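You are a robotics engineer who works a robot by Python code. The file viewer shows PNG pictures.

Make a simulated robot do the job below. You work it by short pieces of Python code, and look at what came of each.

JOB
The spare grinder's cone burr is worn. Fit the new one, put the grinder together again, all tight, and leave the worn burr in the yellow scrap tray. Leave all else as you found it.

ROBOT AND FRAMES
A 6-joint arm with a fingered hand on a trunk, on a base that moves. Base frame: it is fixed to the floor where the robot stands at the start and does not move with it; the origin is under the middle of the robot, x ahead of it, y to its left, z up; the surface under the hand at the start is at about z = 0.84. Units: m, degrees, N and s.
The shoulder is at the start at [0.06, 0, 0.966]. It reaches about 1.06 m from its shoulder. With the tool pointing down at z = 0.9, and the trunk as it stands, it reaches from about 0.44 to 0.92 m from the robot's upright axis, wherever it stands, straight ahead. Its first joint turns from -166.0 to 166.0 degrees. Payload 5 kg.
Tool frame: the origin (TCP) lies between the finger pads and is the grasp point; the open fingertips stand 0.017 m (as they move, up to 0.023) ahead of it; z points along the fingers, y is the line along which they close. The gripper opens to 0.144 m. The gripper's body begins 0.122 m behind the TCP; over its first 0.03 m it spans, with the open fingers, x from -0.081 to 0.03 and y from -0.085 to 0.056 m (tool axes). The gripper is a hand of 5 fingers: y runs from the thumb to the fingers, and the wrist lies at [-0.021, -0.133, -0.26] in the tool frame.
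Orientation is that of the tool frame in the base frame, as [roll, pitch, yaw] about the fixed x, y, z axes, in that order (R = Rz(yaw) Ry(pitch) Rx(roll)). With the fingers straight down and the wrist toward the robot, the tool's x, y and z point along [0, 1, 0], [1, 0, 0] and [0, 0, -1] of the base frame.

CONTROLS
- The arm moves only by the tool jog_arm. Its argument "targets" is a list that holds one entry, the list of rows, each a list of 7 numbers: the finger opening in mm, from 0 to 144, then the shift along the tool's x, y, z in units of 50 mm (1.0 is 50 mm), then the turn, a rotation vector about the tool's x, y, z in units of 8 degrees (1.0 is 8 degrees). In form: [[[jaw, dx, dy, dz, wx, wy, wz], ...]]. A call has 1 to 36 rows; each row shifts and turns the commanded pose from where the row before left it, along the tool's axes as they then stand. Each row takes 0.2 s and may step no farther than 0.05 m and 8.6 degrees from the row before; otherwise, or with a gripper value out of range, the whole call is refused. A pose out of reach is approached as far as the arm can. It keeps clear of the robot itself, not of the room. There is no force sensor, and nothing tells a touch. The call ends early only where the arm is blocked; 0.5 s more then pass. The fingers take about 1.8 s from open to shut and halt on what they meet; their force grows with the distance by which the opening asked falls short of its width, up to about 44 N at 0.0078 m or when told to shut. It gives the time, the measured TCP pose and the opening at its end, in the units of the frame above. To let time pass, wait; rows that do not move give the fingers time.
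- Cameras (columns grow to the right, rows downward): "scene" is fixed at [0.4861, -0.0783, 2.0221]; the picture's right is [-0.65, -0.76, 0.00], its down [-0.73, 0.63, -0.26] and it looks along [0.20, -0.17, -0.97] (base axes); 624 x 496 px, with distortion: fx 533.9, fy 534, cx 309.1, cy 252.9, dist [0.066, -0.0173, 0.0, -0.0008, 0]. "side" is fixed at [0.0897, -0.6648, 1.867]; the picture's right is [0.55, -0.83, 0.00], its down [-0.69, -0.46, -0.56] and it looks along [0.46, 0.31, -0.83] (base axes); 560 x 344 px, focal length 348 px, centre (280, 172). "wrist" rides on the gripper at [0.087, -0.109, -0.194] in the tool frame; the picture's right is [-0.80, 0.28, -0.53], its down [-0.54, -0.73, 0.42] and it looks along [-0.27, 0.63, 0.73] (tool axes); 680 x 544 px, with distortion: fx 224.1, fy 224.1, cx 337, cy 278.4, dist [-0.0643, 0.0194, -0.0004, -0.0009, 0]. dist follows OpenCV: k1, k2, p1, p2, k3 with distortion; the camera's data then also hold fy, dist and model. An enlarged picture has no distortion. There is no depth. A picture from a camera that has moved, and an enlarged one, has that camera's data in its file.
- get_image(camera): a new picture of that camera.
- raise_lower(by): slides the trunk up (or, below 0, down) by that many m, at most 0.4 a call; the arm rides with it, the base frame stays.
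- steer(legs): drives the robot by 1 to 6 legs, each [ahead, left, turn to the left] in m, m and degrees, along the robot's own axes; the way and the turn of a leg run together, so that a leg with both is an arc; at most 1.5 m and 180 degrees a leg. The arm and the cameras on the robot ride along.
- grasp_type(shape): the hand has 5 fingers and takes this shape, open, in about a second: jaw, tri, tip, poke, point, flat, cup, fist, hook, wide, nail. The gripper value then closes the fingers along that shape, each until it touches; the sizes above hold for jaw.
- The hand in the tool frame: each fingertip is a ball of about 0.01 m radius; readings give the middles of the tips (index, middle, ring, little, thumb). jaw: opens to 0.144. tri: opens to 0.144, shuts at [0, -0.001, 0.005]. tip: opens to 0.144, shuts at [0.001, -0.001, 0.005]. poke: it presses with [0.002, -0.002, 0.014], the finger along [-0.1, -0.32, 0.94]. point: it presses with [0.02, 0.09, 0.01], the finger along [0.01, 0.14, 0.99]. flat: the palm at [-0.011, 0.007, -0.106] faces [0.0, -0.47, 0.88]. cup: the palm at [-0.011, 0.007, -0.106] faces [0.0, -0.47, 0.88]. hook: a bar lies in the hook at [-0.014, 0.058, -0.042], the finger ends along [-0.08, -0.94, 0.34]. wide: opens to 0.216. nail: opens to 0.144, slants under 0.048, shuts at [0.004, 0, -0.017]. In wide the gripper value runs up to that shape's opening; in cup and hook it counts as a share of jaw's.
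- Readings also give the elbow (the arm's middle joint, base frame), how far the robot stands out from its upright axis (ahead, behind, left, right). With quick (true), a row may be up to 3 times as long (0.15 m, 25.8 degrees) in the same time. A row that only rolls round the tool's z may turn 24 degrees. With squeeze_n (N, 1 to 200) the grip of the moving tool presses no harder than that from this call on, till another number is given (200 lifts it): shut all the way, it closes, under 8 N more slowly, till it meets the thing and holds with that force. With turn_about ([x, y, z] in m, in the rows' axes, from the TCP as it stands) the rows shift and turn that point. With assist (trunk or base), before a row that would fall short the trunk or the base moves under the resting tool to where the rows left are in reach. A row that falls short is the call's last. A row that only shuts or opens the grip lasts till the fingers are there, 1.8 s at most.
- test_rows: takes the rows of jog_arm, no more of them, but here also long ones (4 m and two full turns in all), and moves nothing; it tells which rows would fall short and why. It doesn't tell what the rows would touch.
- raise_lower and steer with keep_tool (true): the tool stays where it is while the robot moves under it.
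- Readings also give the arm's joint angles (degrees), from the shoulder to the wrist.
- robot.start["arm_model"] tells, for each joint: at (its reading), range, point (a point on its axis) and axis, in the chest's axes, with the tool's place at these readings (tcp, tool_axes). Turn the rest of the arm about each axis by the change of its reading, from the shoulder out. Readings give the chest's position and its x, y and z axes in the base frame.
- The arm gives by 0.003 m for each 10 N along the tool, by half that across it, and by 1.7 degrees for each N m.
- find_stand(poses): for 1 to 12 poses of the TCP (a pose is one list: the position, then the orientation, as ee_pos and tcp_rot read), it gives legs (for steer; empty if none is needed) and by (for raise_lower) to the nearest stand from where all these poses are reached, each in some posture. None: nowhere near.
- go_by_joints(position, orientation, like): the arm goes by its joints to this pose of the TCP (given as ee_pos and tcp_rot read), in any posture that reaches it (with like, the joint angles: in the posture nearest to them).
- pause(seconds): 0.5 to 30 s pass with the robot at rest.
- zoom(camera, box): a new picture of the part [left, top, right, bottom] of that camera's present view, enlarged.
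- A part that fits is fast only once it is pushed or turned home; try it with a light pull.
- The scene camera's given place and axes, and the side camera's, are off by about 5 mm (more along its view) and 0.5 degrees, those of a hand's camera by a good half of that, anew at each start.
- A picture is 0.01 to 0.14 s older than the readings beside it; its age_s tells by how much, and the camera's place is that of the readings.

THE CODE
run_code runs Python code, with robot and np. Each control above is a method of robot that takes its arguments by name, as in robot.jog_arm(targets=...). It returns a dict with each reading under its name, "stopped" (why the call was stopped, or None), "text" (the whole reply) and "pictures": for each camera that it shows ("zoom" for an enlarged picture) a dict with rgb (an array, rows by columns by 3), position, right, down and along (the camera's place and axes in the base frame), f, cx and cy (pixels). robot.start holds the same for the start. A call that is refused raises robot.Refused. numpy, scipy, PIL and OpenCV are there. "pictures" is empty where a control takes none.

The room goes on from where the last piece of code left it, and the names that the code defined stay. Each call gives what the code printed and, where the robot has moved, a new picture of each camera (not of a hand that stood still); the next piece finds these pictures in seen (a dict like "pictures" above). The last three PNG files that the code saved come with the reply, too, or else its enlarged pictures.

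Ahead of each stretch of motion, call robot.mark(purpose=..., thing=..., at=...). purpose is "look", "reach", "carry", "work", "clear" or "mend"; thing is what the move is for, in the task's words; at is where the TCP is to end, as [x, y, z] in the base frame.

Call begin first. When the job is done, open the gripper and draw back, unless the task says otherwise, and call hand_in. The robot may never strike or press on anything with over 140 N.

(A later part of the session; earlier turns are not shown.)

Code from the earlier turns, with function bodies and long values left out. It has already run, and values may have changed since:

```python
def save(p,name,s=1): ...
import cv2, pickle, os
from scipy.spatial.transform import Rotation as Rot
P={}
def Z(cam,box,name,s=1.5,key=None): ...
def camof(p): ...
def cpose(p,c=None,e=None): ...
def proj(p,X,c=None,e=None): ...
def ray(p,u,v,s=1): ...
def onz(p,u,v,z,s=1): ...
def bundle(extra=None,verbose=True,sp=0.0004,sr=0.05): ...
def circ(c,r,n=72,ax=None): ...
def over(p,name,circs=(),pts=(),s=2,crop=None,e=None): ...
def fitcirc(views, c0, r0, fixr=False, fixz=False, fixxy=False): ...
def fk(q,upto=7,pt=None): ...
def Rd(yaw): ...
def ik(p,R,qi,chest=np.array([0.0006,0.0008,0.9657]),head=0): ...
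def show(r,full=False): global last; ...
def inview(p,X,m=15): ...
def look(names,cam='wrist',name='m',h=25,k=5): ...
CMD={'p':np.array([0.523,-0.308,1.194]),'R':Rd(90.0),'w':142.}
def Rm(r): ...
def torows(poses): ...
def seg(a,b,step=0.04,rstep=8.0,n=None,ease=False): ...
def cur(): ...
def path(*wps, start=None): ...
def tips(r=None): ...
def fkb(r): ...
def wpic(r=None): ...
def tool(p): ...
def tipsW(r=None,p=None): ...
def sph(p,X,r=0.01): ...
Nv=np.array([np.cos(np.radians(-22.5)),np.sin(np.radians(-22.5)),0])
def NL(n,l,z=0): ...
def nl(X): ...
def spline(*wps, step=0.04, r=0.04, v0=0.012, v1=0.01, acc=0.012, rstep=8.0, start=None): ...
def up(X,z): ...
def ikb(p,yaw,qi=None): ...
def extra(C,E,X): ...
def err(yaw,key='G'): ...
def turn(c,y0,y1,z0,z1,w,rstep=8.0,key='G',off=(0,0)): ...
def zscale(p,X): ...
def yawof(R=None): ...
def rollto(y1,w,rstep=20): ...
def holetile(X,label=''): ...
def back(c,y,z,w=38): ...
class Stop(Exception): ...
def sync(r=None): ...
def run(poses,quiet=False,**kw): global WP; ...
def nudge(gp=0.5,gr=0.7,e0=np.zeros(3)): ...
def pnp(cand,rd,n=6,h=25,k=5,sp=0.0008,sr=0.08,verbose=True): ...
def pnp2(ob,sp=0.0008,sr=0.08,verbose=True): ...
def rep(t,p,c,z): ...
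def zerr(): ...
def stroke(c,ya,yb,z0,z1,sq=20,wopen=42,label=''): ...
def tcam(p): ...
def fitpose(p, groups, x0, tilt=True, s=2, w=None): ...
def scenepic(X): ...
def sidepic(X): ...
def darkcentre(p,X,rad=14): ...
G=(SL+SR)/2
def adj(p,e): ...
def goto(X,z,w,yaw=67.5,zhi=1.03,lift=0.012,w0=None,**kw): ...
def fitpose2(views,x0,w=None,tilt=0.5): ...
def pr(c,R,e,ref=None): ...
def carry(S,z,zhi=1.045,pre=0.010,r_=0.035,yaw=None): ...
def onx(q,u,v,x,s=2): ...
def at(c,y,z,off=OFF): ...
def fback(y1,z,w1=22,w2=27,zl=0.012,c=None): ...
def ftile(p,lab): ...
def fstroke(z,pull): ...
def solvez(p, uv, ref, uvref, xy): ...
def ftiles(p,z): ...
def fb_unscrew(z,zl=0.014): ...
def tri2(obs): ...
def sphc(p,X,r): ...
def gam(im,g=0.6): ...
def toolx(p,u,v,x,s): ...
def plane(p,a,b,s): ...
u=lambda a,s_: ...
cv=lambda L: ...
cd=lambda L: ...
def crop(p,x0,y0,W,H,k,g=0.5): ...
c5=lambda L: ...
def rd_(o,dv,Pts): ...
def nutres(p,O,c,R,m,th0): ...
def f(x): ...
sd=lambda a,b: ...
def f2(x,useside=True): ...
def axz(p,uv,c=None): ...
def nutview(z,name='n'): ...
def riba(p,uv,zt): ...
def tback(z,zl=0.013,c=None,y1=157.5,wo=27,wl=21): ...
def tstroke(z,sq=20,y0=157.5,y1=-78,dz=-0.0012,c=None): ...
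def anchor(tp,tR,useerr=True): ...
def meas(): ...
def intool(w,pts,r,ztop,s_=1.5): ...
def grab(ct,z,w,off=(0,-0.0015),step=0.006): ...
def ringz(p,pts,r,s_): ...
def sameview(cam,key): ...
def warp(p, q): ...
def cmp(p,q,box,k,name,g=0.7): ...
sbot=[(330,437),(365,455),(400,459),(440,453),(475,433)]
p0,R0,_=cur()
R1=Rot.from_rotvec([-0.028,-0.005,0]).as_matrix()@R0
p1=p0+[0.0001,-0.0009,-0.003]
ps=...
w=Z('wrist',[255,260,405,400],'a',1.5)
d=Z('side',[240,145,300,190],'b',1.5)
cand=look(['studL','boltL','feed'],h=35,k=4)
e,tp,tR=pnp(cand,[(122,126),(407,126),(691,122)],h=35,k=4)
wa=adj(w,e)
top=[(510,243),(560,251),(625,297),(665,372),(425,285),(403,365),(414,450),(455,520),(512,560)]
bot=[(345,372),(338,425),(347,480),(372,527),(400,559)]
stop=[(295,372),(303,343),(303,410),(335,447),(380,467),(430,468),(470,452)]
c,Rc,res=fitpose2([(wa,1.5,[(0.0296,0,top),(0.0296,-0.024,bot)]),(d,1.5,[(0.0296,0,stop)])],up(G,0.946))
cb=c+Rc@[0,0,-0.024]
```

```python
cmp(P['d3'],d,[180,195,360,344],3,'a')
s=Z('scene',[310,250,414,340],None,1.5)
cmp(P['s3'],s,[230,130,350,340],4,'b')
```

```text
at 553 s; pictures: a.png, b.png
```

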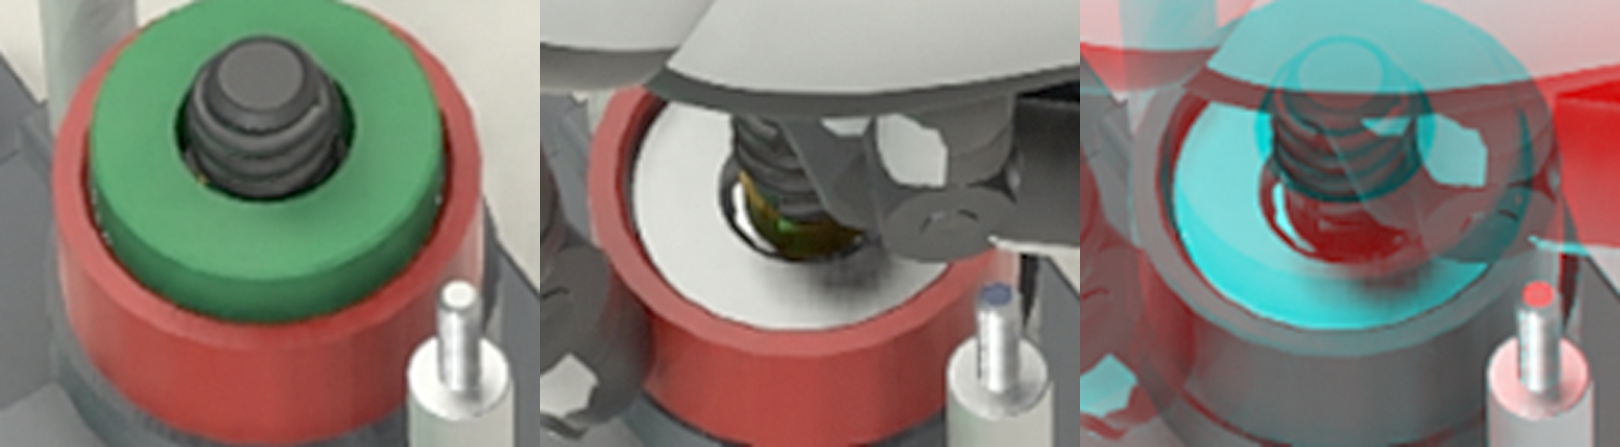

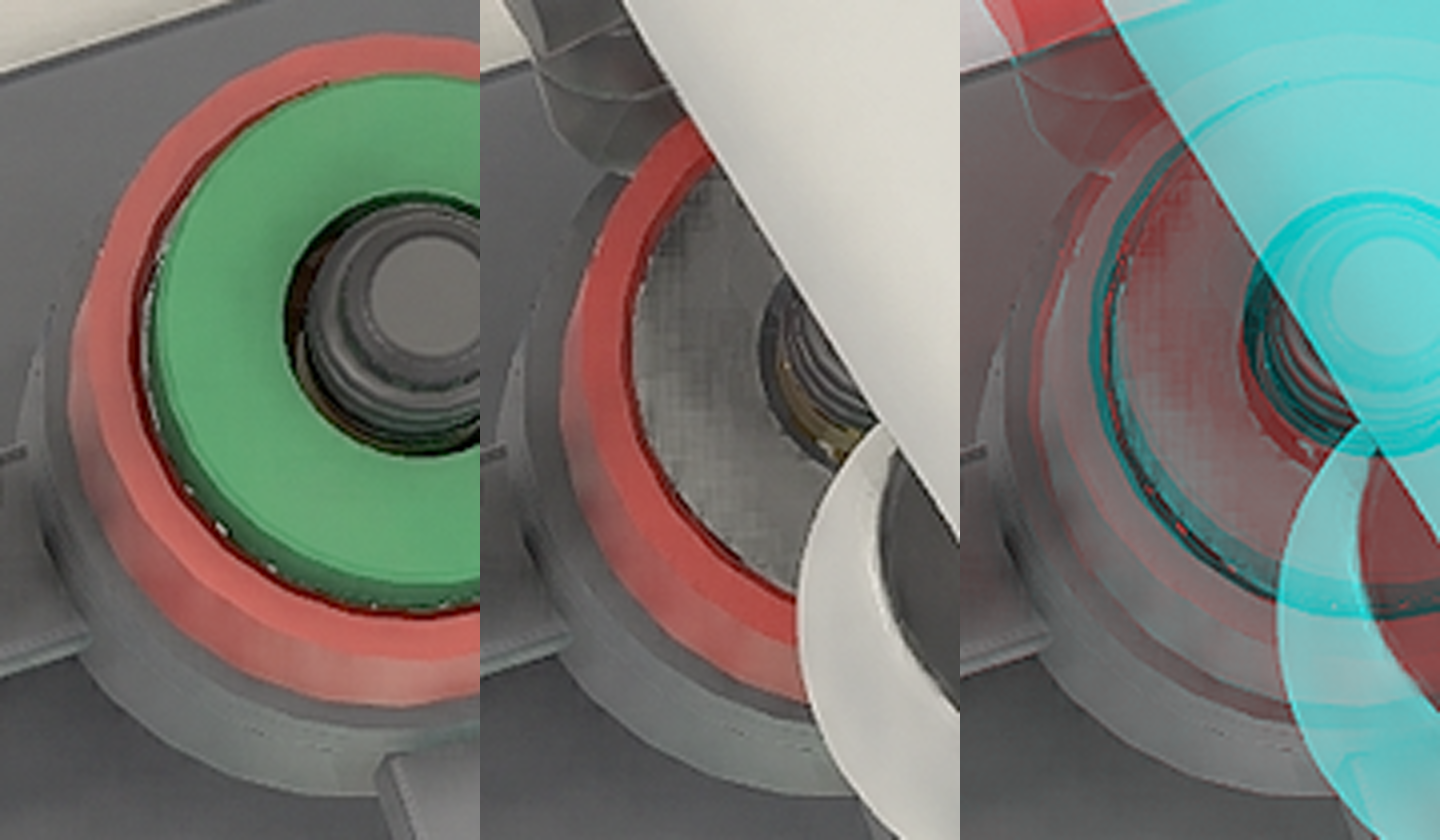

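```python
robot.mark(purpose="clear",thing="red collar",at=[0.573,-0.304,1.03])
p0,R0,_=cur(); p1=p0+[0.0008,0.0006,0.0006]
ps=[(p1,R0,0),(p1,R0,0),(p1,R0,72)]+path(dict(p=p1+[0,0,0.012],w=72,step=0.006),start=(p1,R0,72))
r=run(ps,quiet=True)
GC=np.array([0.7742,0.0113])
robot.mark(purpose="reach",thing="green ring",at=[0.7742,0.0113,0.860])
ps=spline((up(CMD['p'],1.04),67.5,68),(up(GC+0.001*Nv[:2],0.985),67.5,64),(up(GC+0.001*Nv[:2],0.884),67.5,62),r=0.045)
r=run(ps)
w=Z('wrist',[255,260,405,400],'a',1.5)
s=Z('scene',[310,250,414,340],None,1.5,key='s11'); d=Z('side',[240,145,300,190],'c',1.5,key='d11')
cmp(P['s3'],s,[230,130,430,340],3,'b')
```

```text
t 555.3 pos [0.5731, -0.3046, 0.9566] rot [179.1, 1.0, 67.4] w 0.0716 stop None
   ee err [ 0.  -0.7  1.2] cam err [-0.4  0.5  1.6] deg [ 0.24 -0.38 -0.11] q [47.1, -5.2, 0.0, 115.7, 13.2, 42.2, -51.0] chest [0.1026, 0.0292, 0.9653]
t 559.4 pos [0.7757, 0.0094, 0.8837] rot [-179.9, -0.1, 67.4] w 0.0622 stop None
   ee err [ 0.6 -1.5 -0.3] cam err [-0.4 -0.6  0.9] deg [ 0.24 -0.01 -0.11] q [-1.1, 10.2, 0.0, 108.2, -37.3, 35.0, 35.6] chest [0.1047, 0.0304, 0.9663]
tips [[12.2, 40.9, 6.0], [-11.8, 41.2, 4.8], [0.0, -42.6, 4.1]]
at 559 s; pictures: scene, wrist, side, a.png, c.png, b.png
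```

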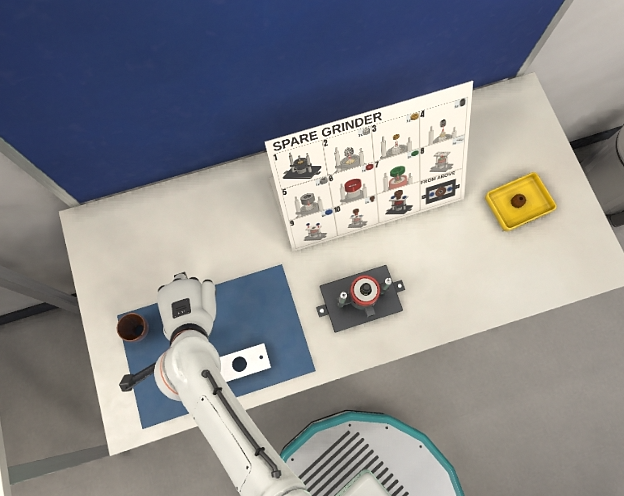

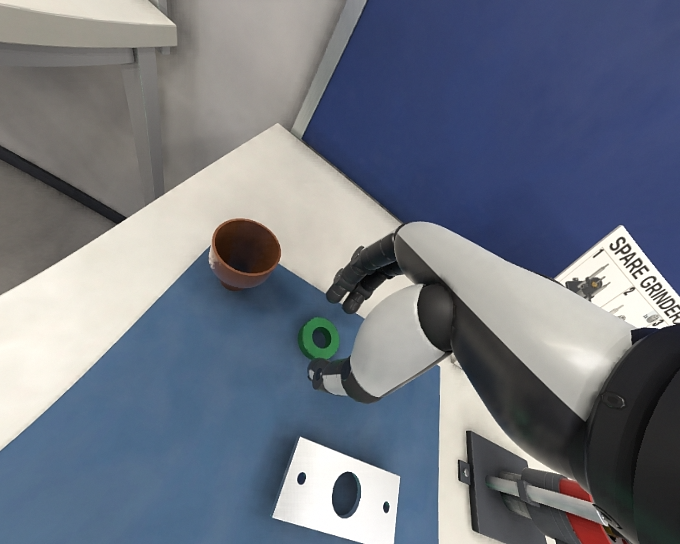

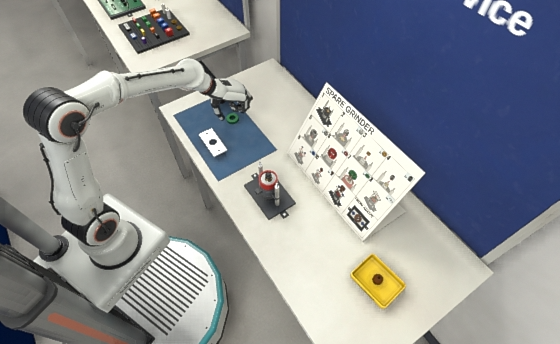

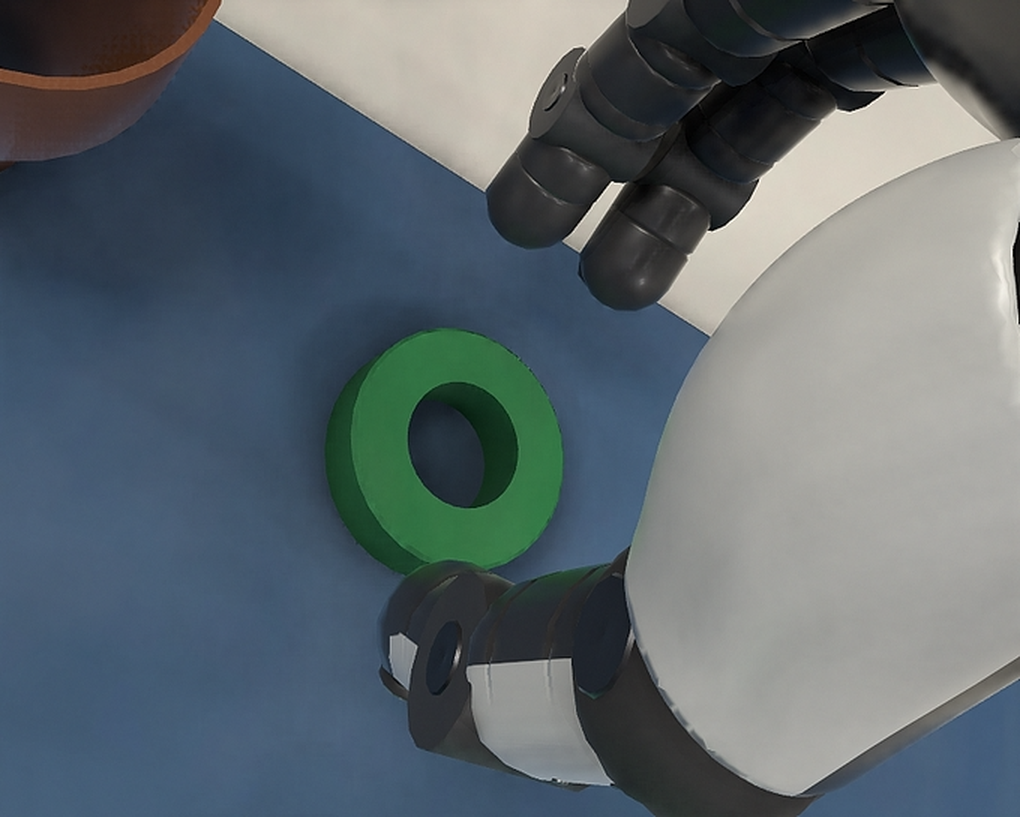

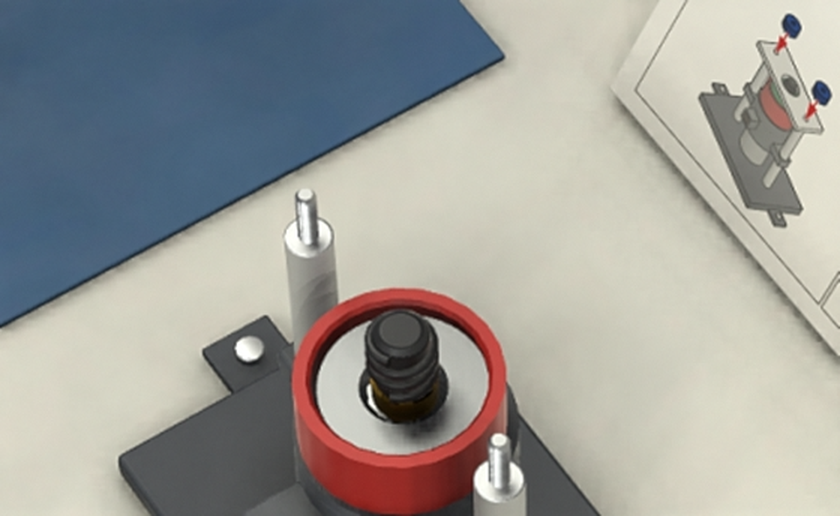

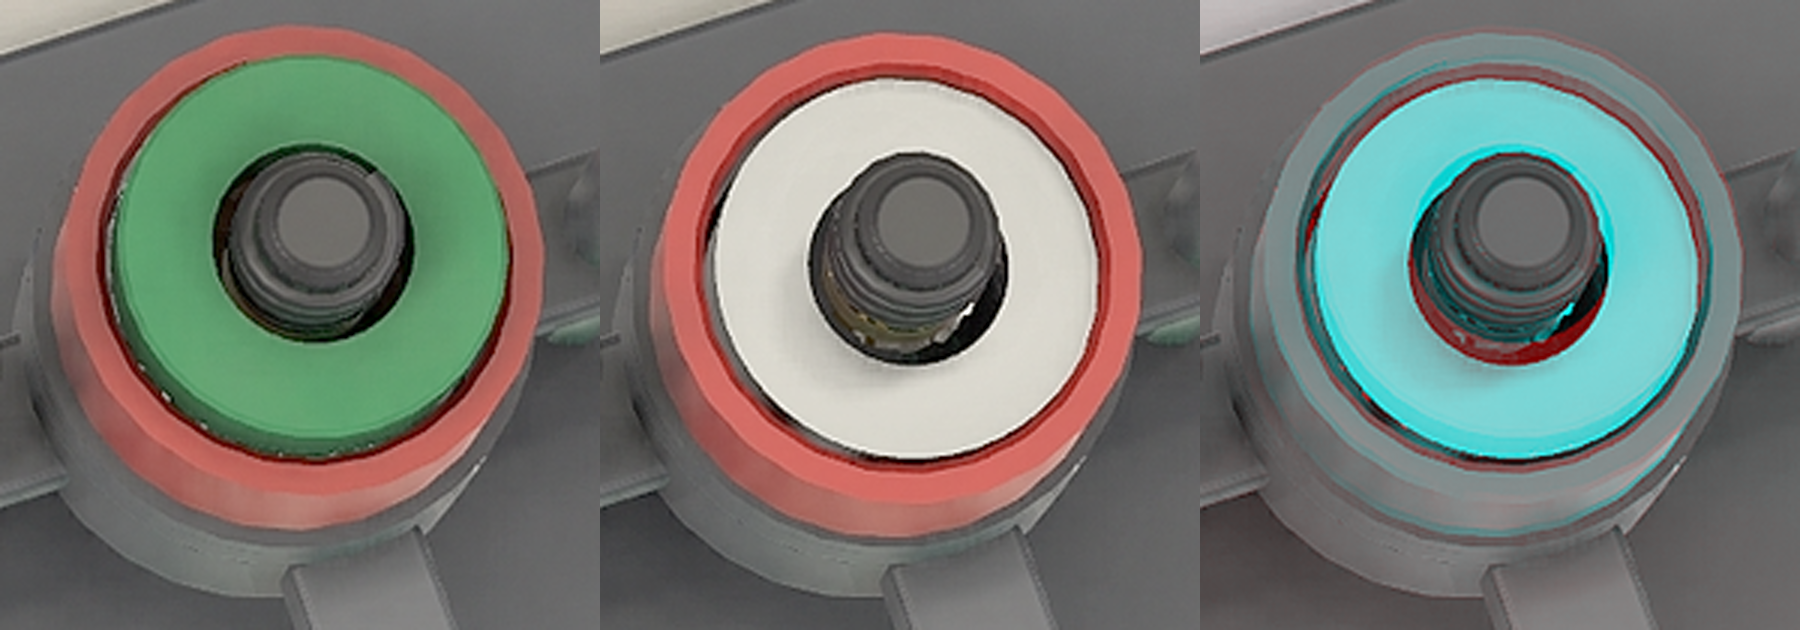

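```python
hole=[(458,382),(495,398),(517,445),(505,490),(470,507),(430,490),(408,440),(420,400)]
outer=[(440,328),(500,348),(548,400),(563,460),(545,525),(351,430),(375,360),(363,495)]
ct=intool(w,hole,0.0123,0.854); ct2=intool(w,outer,0.024,0.854)
c,Rc,res=fitpose2([(tcam(w),1.5,[(0.0123,0,hole),(0.0238,0,outer)])],np.array([0,0,-0.03]),tilt=0.001); print(c*1000,res,meas()[0])
r=grab(ct,0.8603,62,off=(0,-0.001),step=0.008)
w=Z('wrist',[255,260,405,400],'a',1.5)
```

```text
in tool [-0.62 -1.18 30.3 ] r 12.37 res 0.1
in tool [-0.11 -1.85 30.3 ] r 23.8 res 0.56
[ -0.3611   1.4435 -30.4292] 0.8863418351707855 [0.7752 0.0099 0.8843]
t 560.8 pos [0.7753, 0.0093, 0.8622] rot [-179.9, -0.1, 67.4] w 0.0622 stop None
   ee err [ 0.6 -1.1  2.2] cam err [ 1.4 -1.7  1.8] deg [ 0.29 -0.   -0.11] q [-1.0, 11.8, 0.0, 109.7, -39.2, 31.8, 39.5] chest [0.1048, 0.0304, 0.9663]
tips [[12.2, 40.9, 6.0], [-11.8, 41.2, 4.8], [0.0, -42.6, 4.1]]
at 561 s; pictures: scene, wrist, side, a.png
```

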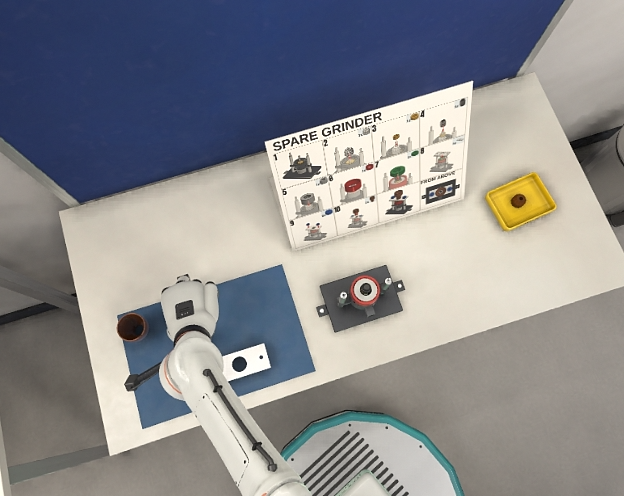

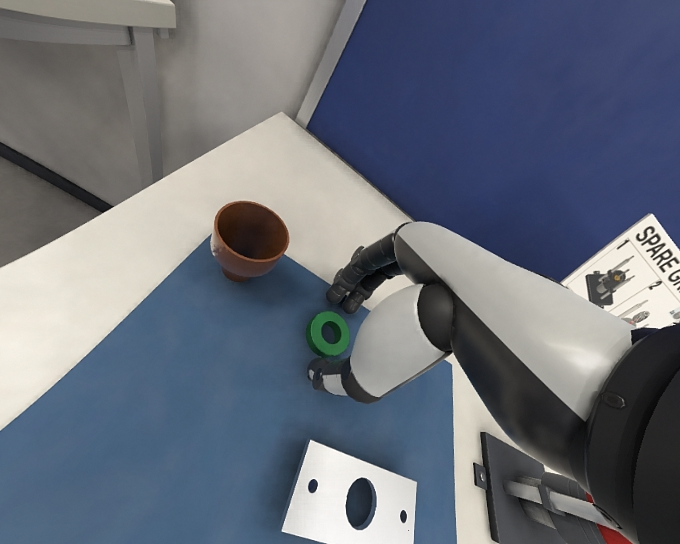

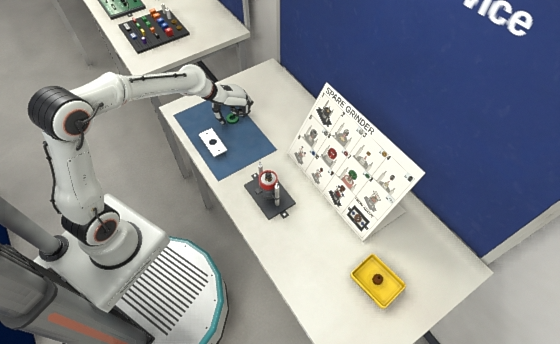

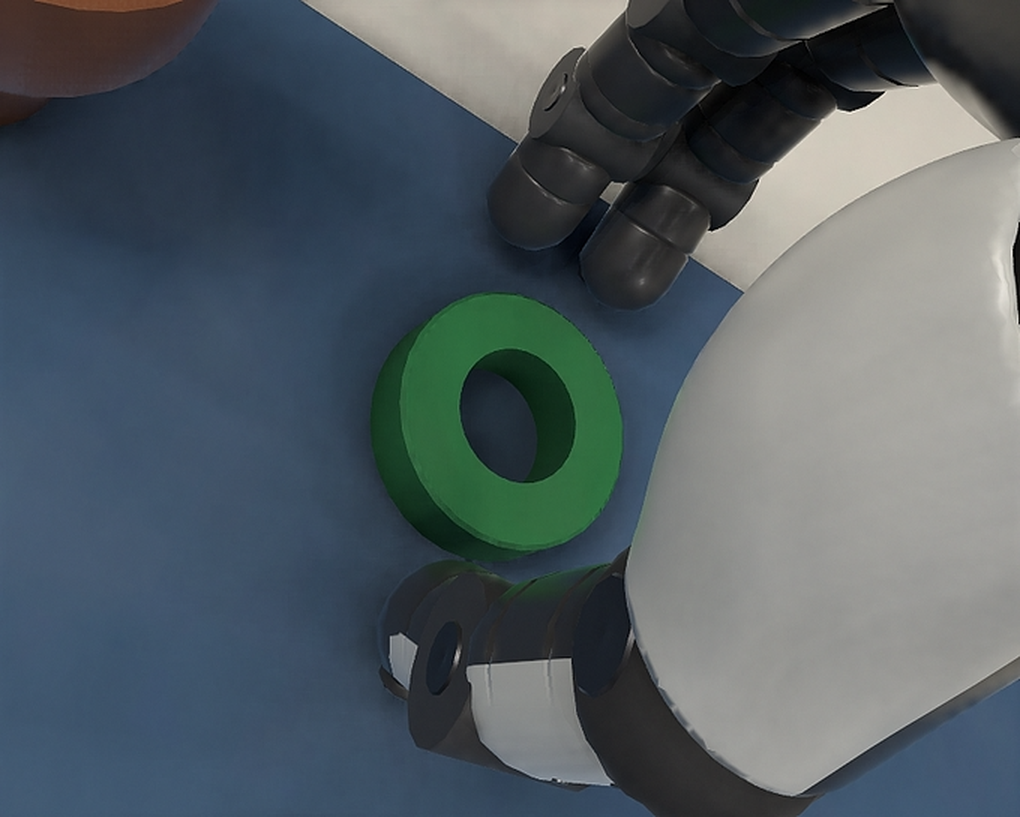

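```python
hole=[(508,349),(550,366),(575,420),(563,463),(525,483),(485,467),(460,410),(472,366)]
c,r_,res=fitcirc([(tcam(w),hole,1.5)],np.array([0,0,-0.008]),0.01235,fixr=True); print(c*1000,res)
ct=intool(w,hole,0.0123,0.854)
```

```text
[ 1.2823  2.7611 -5.2671] 0.14712855119944704
in tool [ 0.07 -1.34  7.99] r 12.52 res 0.15
at 561 s; pictures: none, as the robot has not moved
```

```python
p0,R0,_=cur(); p1=p0+[0,0,-0.0025]
r=run([(p1,R0,58),(p1,R0,54),(p1,R0,0)],squeeze_n=9)
w=Z('wrist',[255,260,405,400],'a',1.5)
```

```text
t 562.2 pos [0.7754, 0.01, 0.8592] rot [-180.0, -0.1, 67.4] w 0.0439 stop None
   ee err [ 0.7 -0.4  1.7] cam err [ 0.6 -1.4  2. ] deg [ 0.23 -0.05 -0.21] q [-1.1, 11.8, 0.0, 110.0, -39.5, 31.5, 40.1] chest [0.1048, 0.0304, 0.9663]
tips [[12.3, 32.4, 5.2], [-11.9, 32.2, 4.7], [-0.2, -30.6, 4.3]]
at 562 s; pictures: scene, wrist, side, a.png
```

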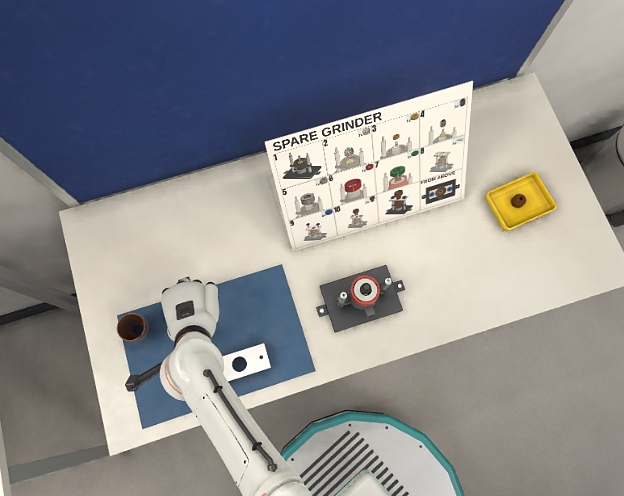

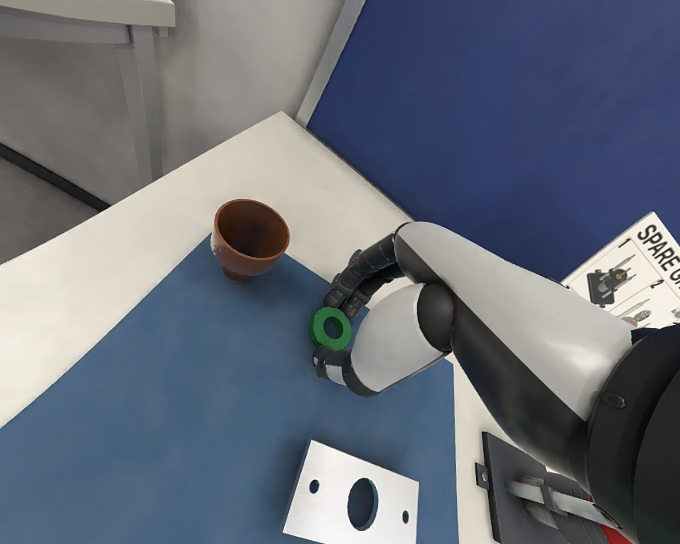

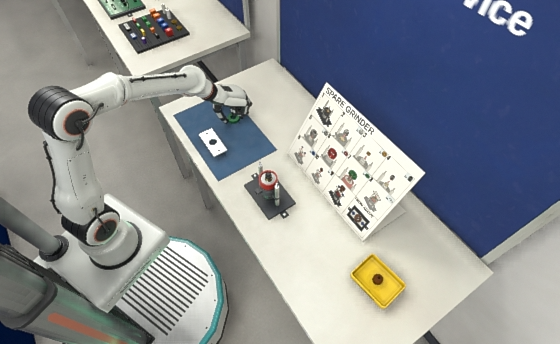

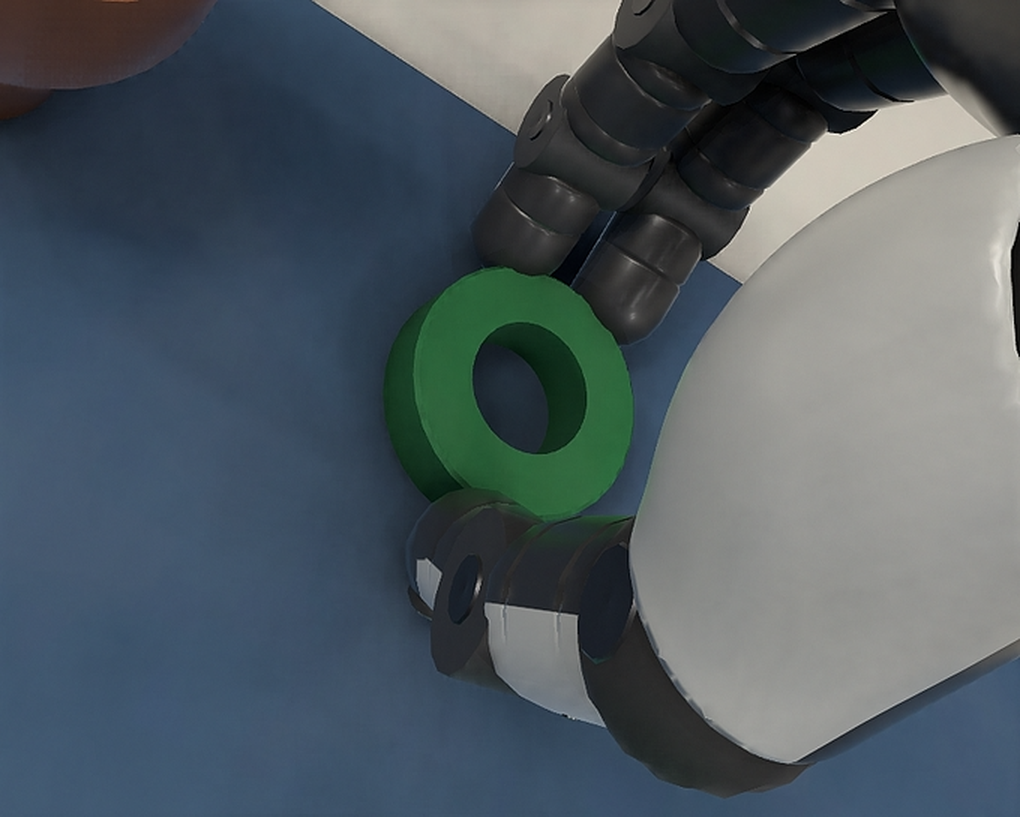

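```python
robot.mark(purpose="carry",thing="green ring",at=[0.5719,-0.303,0.962])
p0,R0,_=cur()
r=run(path(dict(p=p0+[0,0,0.006],step=0.003),dict(p=p0+[0,0,0.024],step=0.009)))
w=Z('wrist',[255,260,405,400],'a',1.5)
```

```text
t 564.1 pos [0.7764, 0.0097, 0.8834] rot [-179.9, -0.1, 67.4] w 0.0426 stop None
   ee err [ 1.7 -0.7  1.9] cam err [ 2.1 -1.2  0.6] deg [ 0.23  0.03 -0.14] q [-1.1, 10.4, 0.0, 108.2, -37.4, 34.7, 35.9] chest [0.1048, 0.0304, 0.9663]
tips [[12.3, 32.4, 5.2], [-11.9, 32.2, 4.7], [-0.2, -30.6, 4.3]]
at 564 s; pictures: scene, wrist, side, a.png
```

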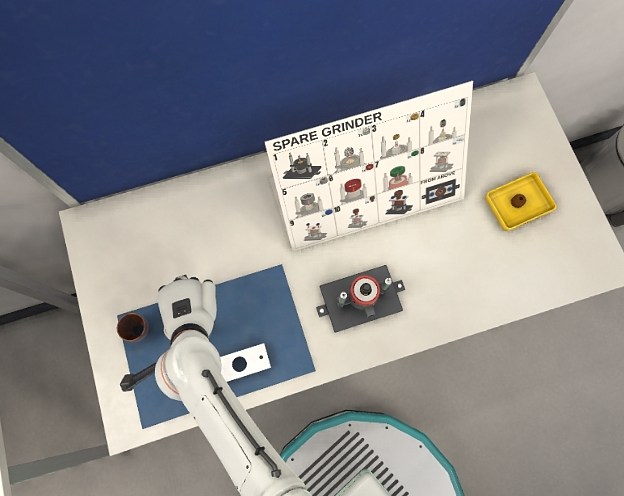

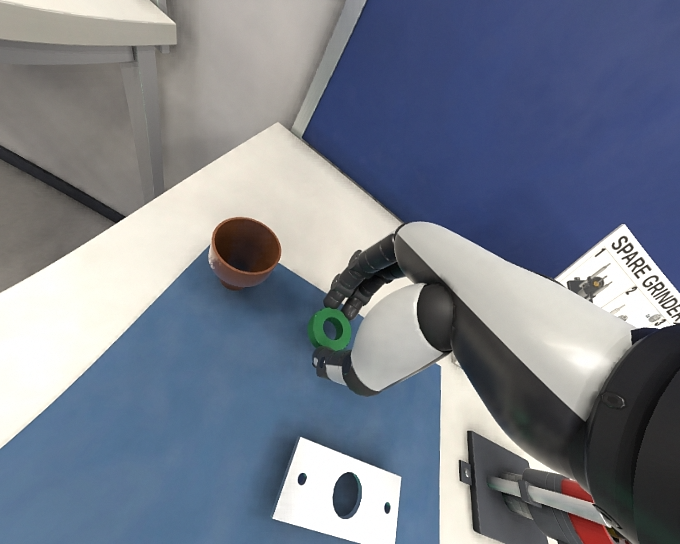

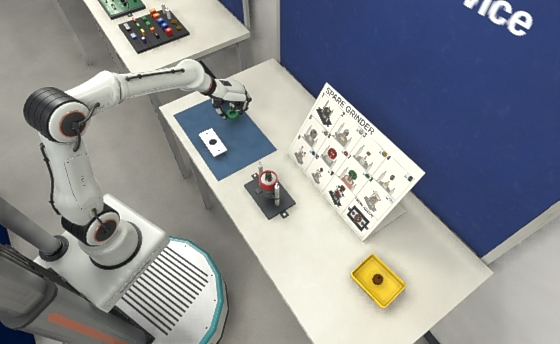

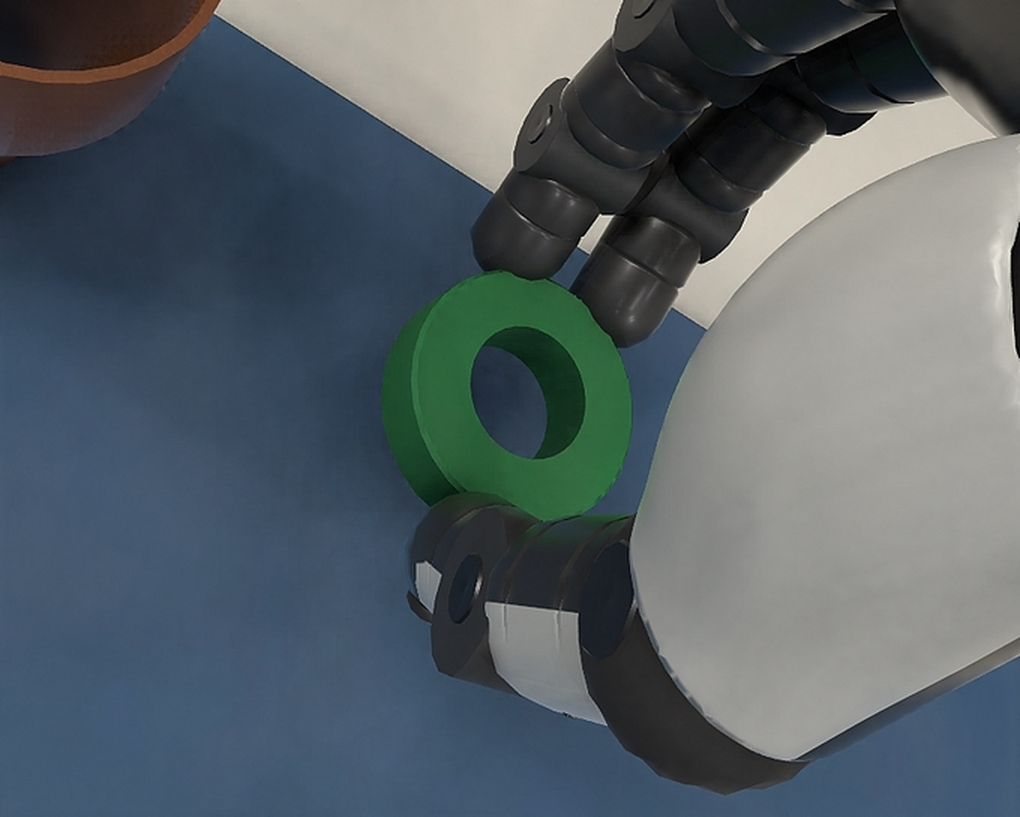

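```python
hole=[(520,326),(560,343),(585,398),(573,440),(535,460),(495,444),(471,388),(483,343)]
outer=[(470,280),(435,308),(412,365),(418,430),(445,480),(632,410),(620,470),(590,510),(622,352)]
c,Rc,res=fitpose2([(tcam(w),1.5,[(0.0124,0,hole),(0.024,-0.0006,outer)])],np.array([0,0,-0.006]),w=[0.02,0.02,0.001]); print(c*1000,Rc[:,2],res)
ct=c*[1,-1,-1]; P['green_hold0']=w
T=G[:2]-(Rd(67.5)@[ct[0],ct[1],0])[:2]+[-0.0005,0.0002]
ps=spline((up(CMD['p'],1.00),),(up(T,1.05),),(up(T,0.9945),),r=0.04,step=0.035,acc=0.008,v1=0.007)
r=run(ps)
w=Z('wrist',[255,260,405,400],'a',1.5)
d=Z('side',[240,145,300,190],'b',1.5)
cand=look(['studL','boltL','feed','mFR'],h=35,k=4)
```

```text
[ 0.2721 -2.7512 -6.2268] [-0.01    0.0672  0.9977] 0.3865532396948642
t 568.7 pos [0.5675, -0.3028, 0.9951] rot [-179.9, -0.2, 67.3] w 0.0431 stop None
   ee err [-1.3 -0.8  0.6] cam err [-2.8 -0.5 -0.7] deg [ 0.27  0.1  -0.24] q [47.9, -6.2, 0.0, 110.9, 8.8, 50.5, -50.2] chest [0.1029, 0.0301, 0.9666]
tips [[12.3, 32.4, 5.2], [-12.4, 31.2, 5.3], [0.8, -30.4, 4.2]]
at 569 s; pictures: scene, wrist, side, a.png, b.png, m.png
```

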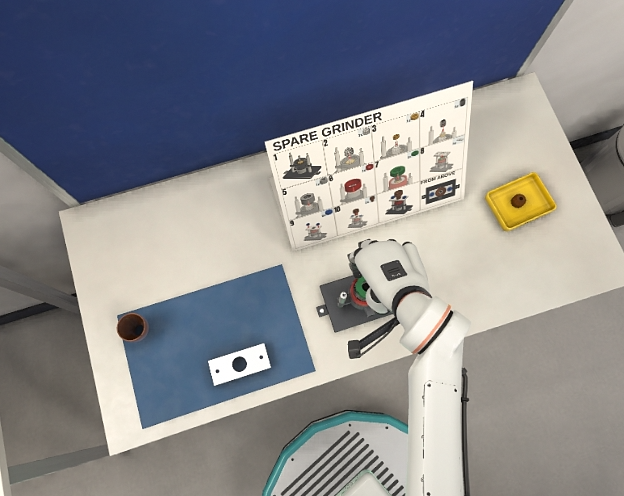

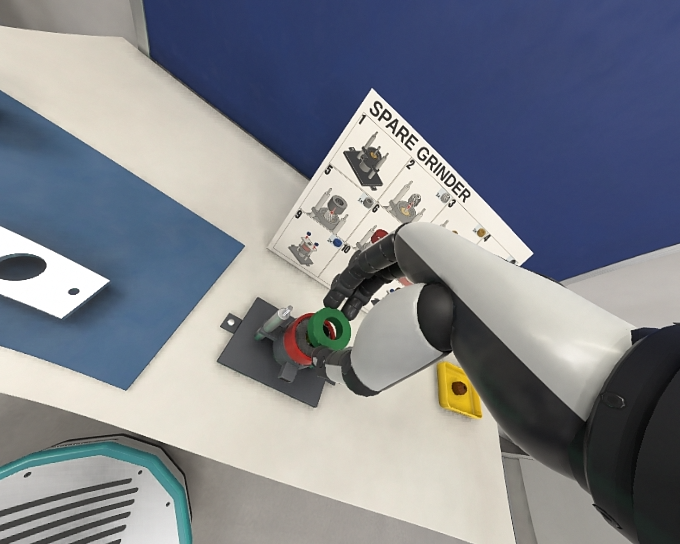

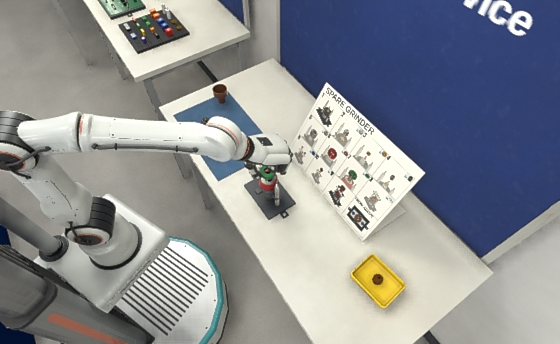

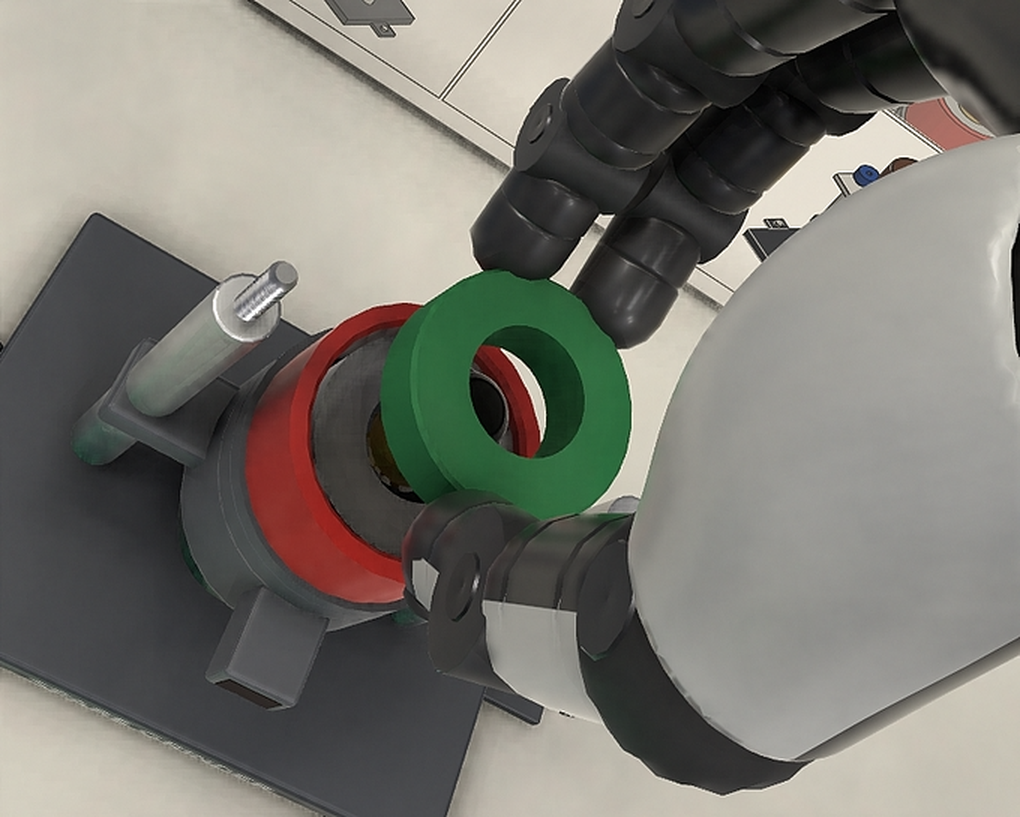

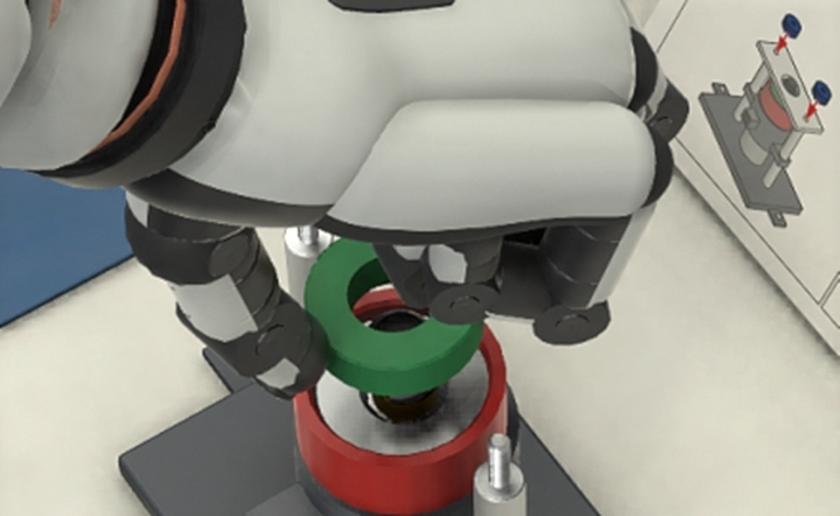

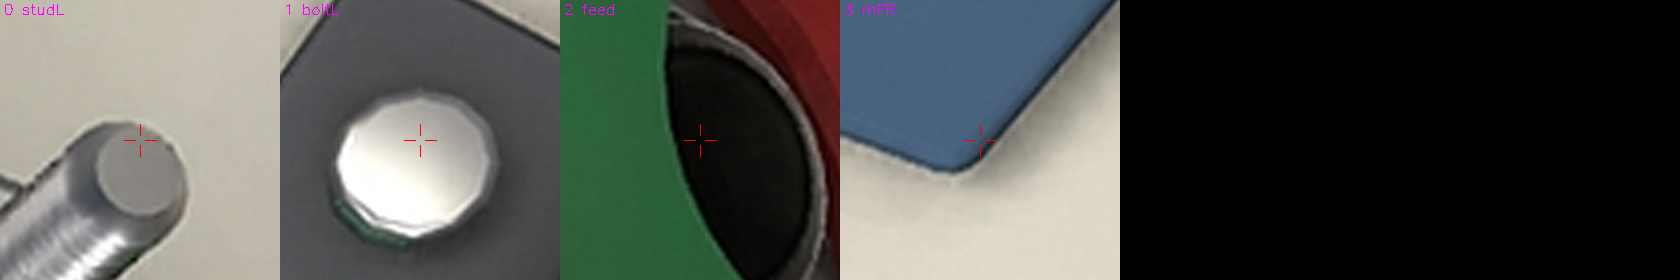

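```python
e,tp,tR=pnp(cand,[(138,173),(412,163),(700,168),(956,178)],h=35,k=4)
wa=adj(w,e)
hole=[(520,325),(560,342),(585,397),(573,439),(535,459),(495,443),(470,388),(483,342)]
outer=[(470,279),(435,307),(412,364),(418,430),(445,479),(632,409),(620,469),(590,509),(622,351)]
bot=[(390,345),(381,395),(388,440),(405,478)]
shole=[(348,295),(358,322),(380,332),(405,332),(360,268)]
sbot=[(345,381),(370,393),(400,396),(430,391),(460,371)]
sout=[(305,290),(315,258)]
c,Rc,res=fitpose2([(wa,1.5,[(0.0124,0,hole),(0.024,-0.0006,outer),(0.024,-0.013,bot)]),(d,1.5,[(0.0124,0,shole),(0.024,-0.013,sbot),(0.024,-0.0006,sout)])],up(G,0.989))
cb=c+Rc@[0,0,-0.0137]
print(c,Rc[:,2],res,'bottom',cb,(cb[:2]-G[:2])*1000,'top',(c[:2]-G[:2])*1000, 'in tool',tR.T@(c-tp)*1000)
ax=Rc[:,2]
over(wa,'a',circs=[(c,0.024,ax),(cb,0.024,ax),(c,0.0124,ax),(cb,0.0124,ax),(up(G,0.946),0.0296)],s=1.5)
over(d,'b',circs=[(c,0.024,ax),(cb,0.024,ax),(c,0.0124,ax),(cb,0.0124,ax),(up(G,0.946),0.0296)],s=3,crop=(500,400,1150,1032))
```

```text
pnp res 0.94 e [ 1.43 -0.03 -0.36] [-0.04 -0.03  0.  ] tool [ 0.5675 -0.3026  0.9936] err [-1.28 -0.68 -0.94] [ 0.23  0.07 -0.24]
[ 0.5699 -0.3027  0.9885] [-0.0802 -0.0033  0.9968] 0.5458681817293171 bottom [ 0.571  -0.3026  0.9749] [-0.9584  0.319 ] top [-2.057   0.2733] in tool [0.8493 2.2136 5.0206]
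Traceback (most recent call last):
  File "code193", line 13, in <module>
    over(wa,'a',circs=[(c,0.024,ax),(cb,0.024,ax),(c,0.0124,ax),(cb,0.0124,ax),(up(G,0.946),0.0296)],s=1.5)
    ~~~~^^^^^^^^^^^^^^^^^^^^^^^^^^^^^^^^^^^^^^^^^^^^^^^^^^^^^^^^^^^^^^^^^^^^^^^^^^^^^^^^^^^^^^^^^^^^^^^^^^^
  File "code8", line 11, in over
    for q in proj(p,circ(c[0],c[1],ax=c[2] if len(c)>2 else None),e=e):
                    ~~~~^^^^^^^^^^^^^^^^^^^^^^^^^^^^^^^^^^^^^^^^^
  File "code8", line 6, in circ
    return np.array(c)+q
           ~~~~~~~~~~~^~
ValueError: operands could not be broadcast together with shapes (3,) (72,)
at 569 s; pictures: none, as the robot has not moved
```

```python
def edgefit(p,c0,r,mask_fn,n=72,span=0.002,fixr=True):
    # radial edge search on a horizontal circle
    im=np.asarray(p['rgb']).astype('float32'); f=mask_fn(im); pts=[]
    for a in np.arange(n)*2*np.pi/n:
        rr=np.linspace(r-span,r+span,41); X=c0+np.c_[np.cos(a)*rr,np.sin(a)*rr,0*rr]; q=proj(p,X).astype('float32')
        v=cv2.remap(f,q[None,:,0],q[None,:,1],cv2.INTER_LINEAR)[0]; g=np.abs(np.gradient(v)); i=g.argmax()
        pts.append((q[i],g[i],a))
    return pts
red=lambda im: im[...,0]
for key in ['s11','s3']:
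    E=edgefit(P[key],up(G,0.946),0.0296,lambda im: im[...,0]-im[...,1],span=0.0018)
    ok=[(q[0],q[1]) for q,g,a in E if g>4]
    print(key,len(ok))
    P['_e']=ok
over(P['s11'],'a',circs=[(up(G,0.946),0.0296),(up(G,0.946),0.0254),(up(G,0.9421),0.024)],s=4,crop=(900,500,1750,1350))
over(P['s3'],'b',circs=[(up(G,0.946),0.0296),(up(G,0.946),0.0254),(up(G,0.9558),0.024)],s=4,crop=(900,500,1750,1350))
```

```text
s11 70
s3 55
at 569 s; pictures: a.png, b.png
```

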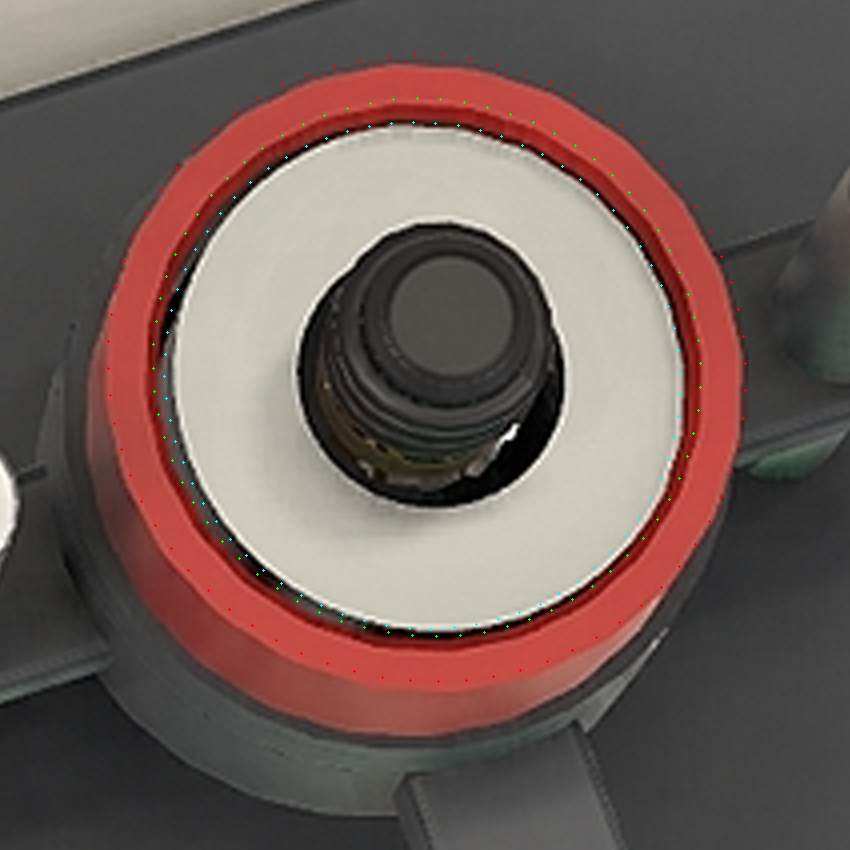

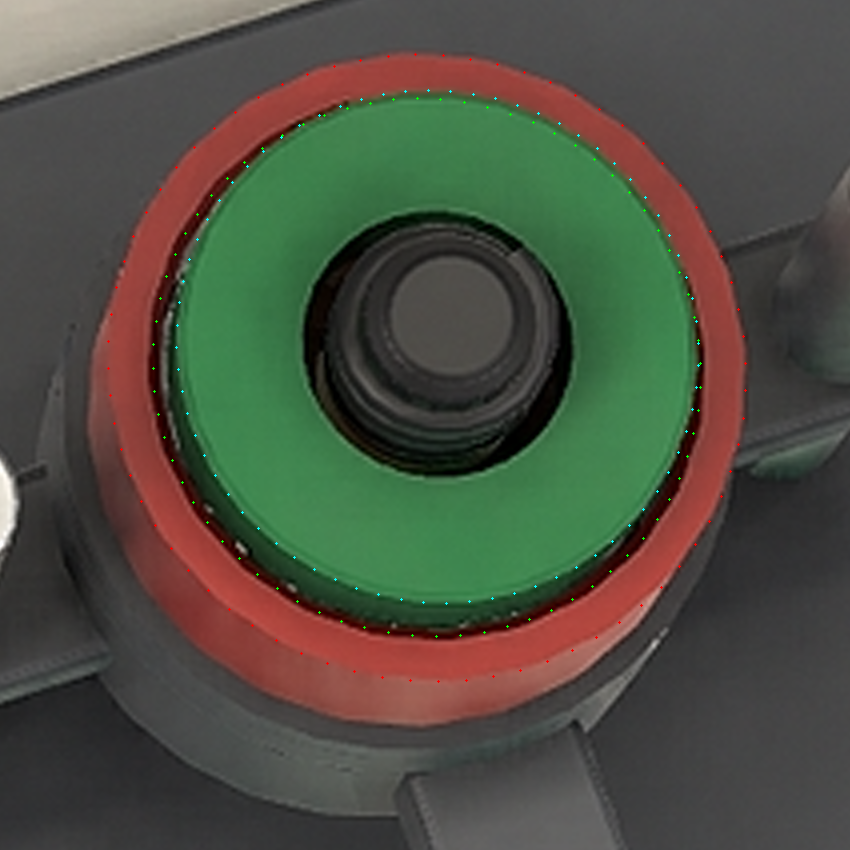

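```python
robot.mark(purpose="work",thing="green ring",at=[0.5702,-0.302,0.961])
p0,R0,_=cur(); R1=Rot.from_rotvec([-0.003,0.072,0]).as_matrix()@R0
p1=p0+[0.0019,0.0003,-0.002]
ps=path(dict(p=p1,R=R1,n=3),dict(p=up(p1,0.9715),step=0.004))
r=run(ps)
w=Z('wrist',[255,260,405,400],'a',1.5)
d=Z('side',[240,145,300,190],'b',1.5)
cand=look(['studL','boltL','feed','mFR'],h=35,k=4)
```

```text
t 571.0 pos [0.5712, -0.3033, 0.9717] rot [-176.2, 1.4, 67.4] w 0.0443 stop None
   ee err [ 0.5 -1.6  0.2] cam err [-0.4 -1.2  0.8] deg [ 0.27 -0.19 -0.16] q [45.7, -3.6, 0.0, 110.3, 3.5, 50.1, -45.8] chest [0.103, 0.0301, 0.9666]
tips [[13.4, 31.2, 5.0], [-12.4, 32.1, 5.6], [0.0, -29.9, 3.1]]
at 571 s; pictures: scene, wrist, side, a.png, b.png, m.png
```

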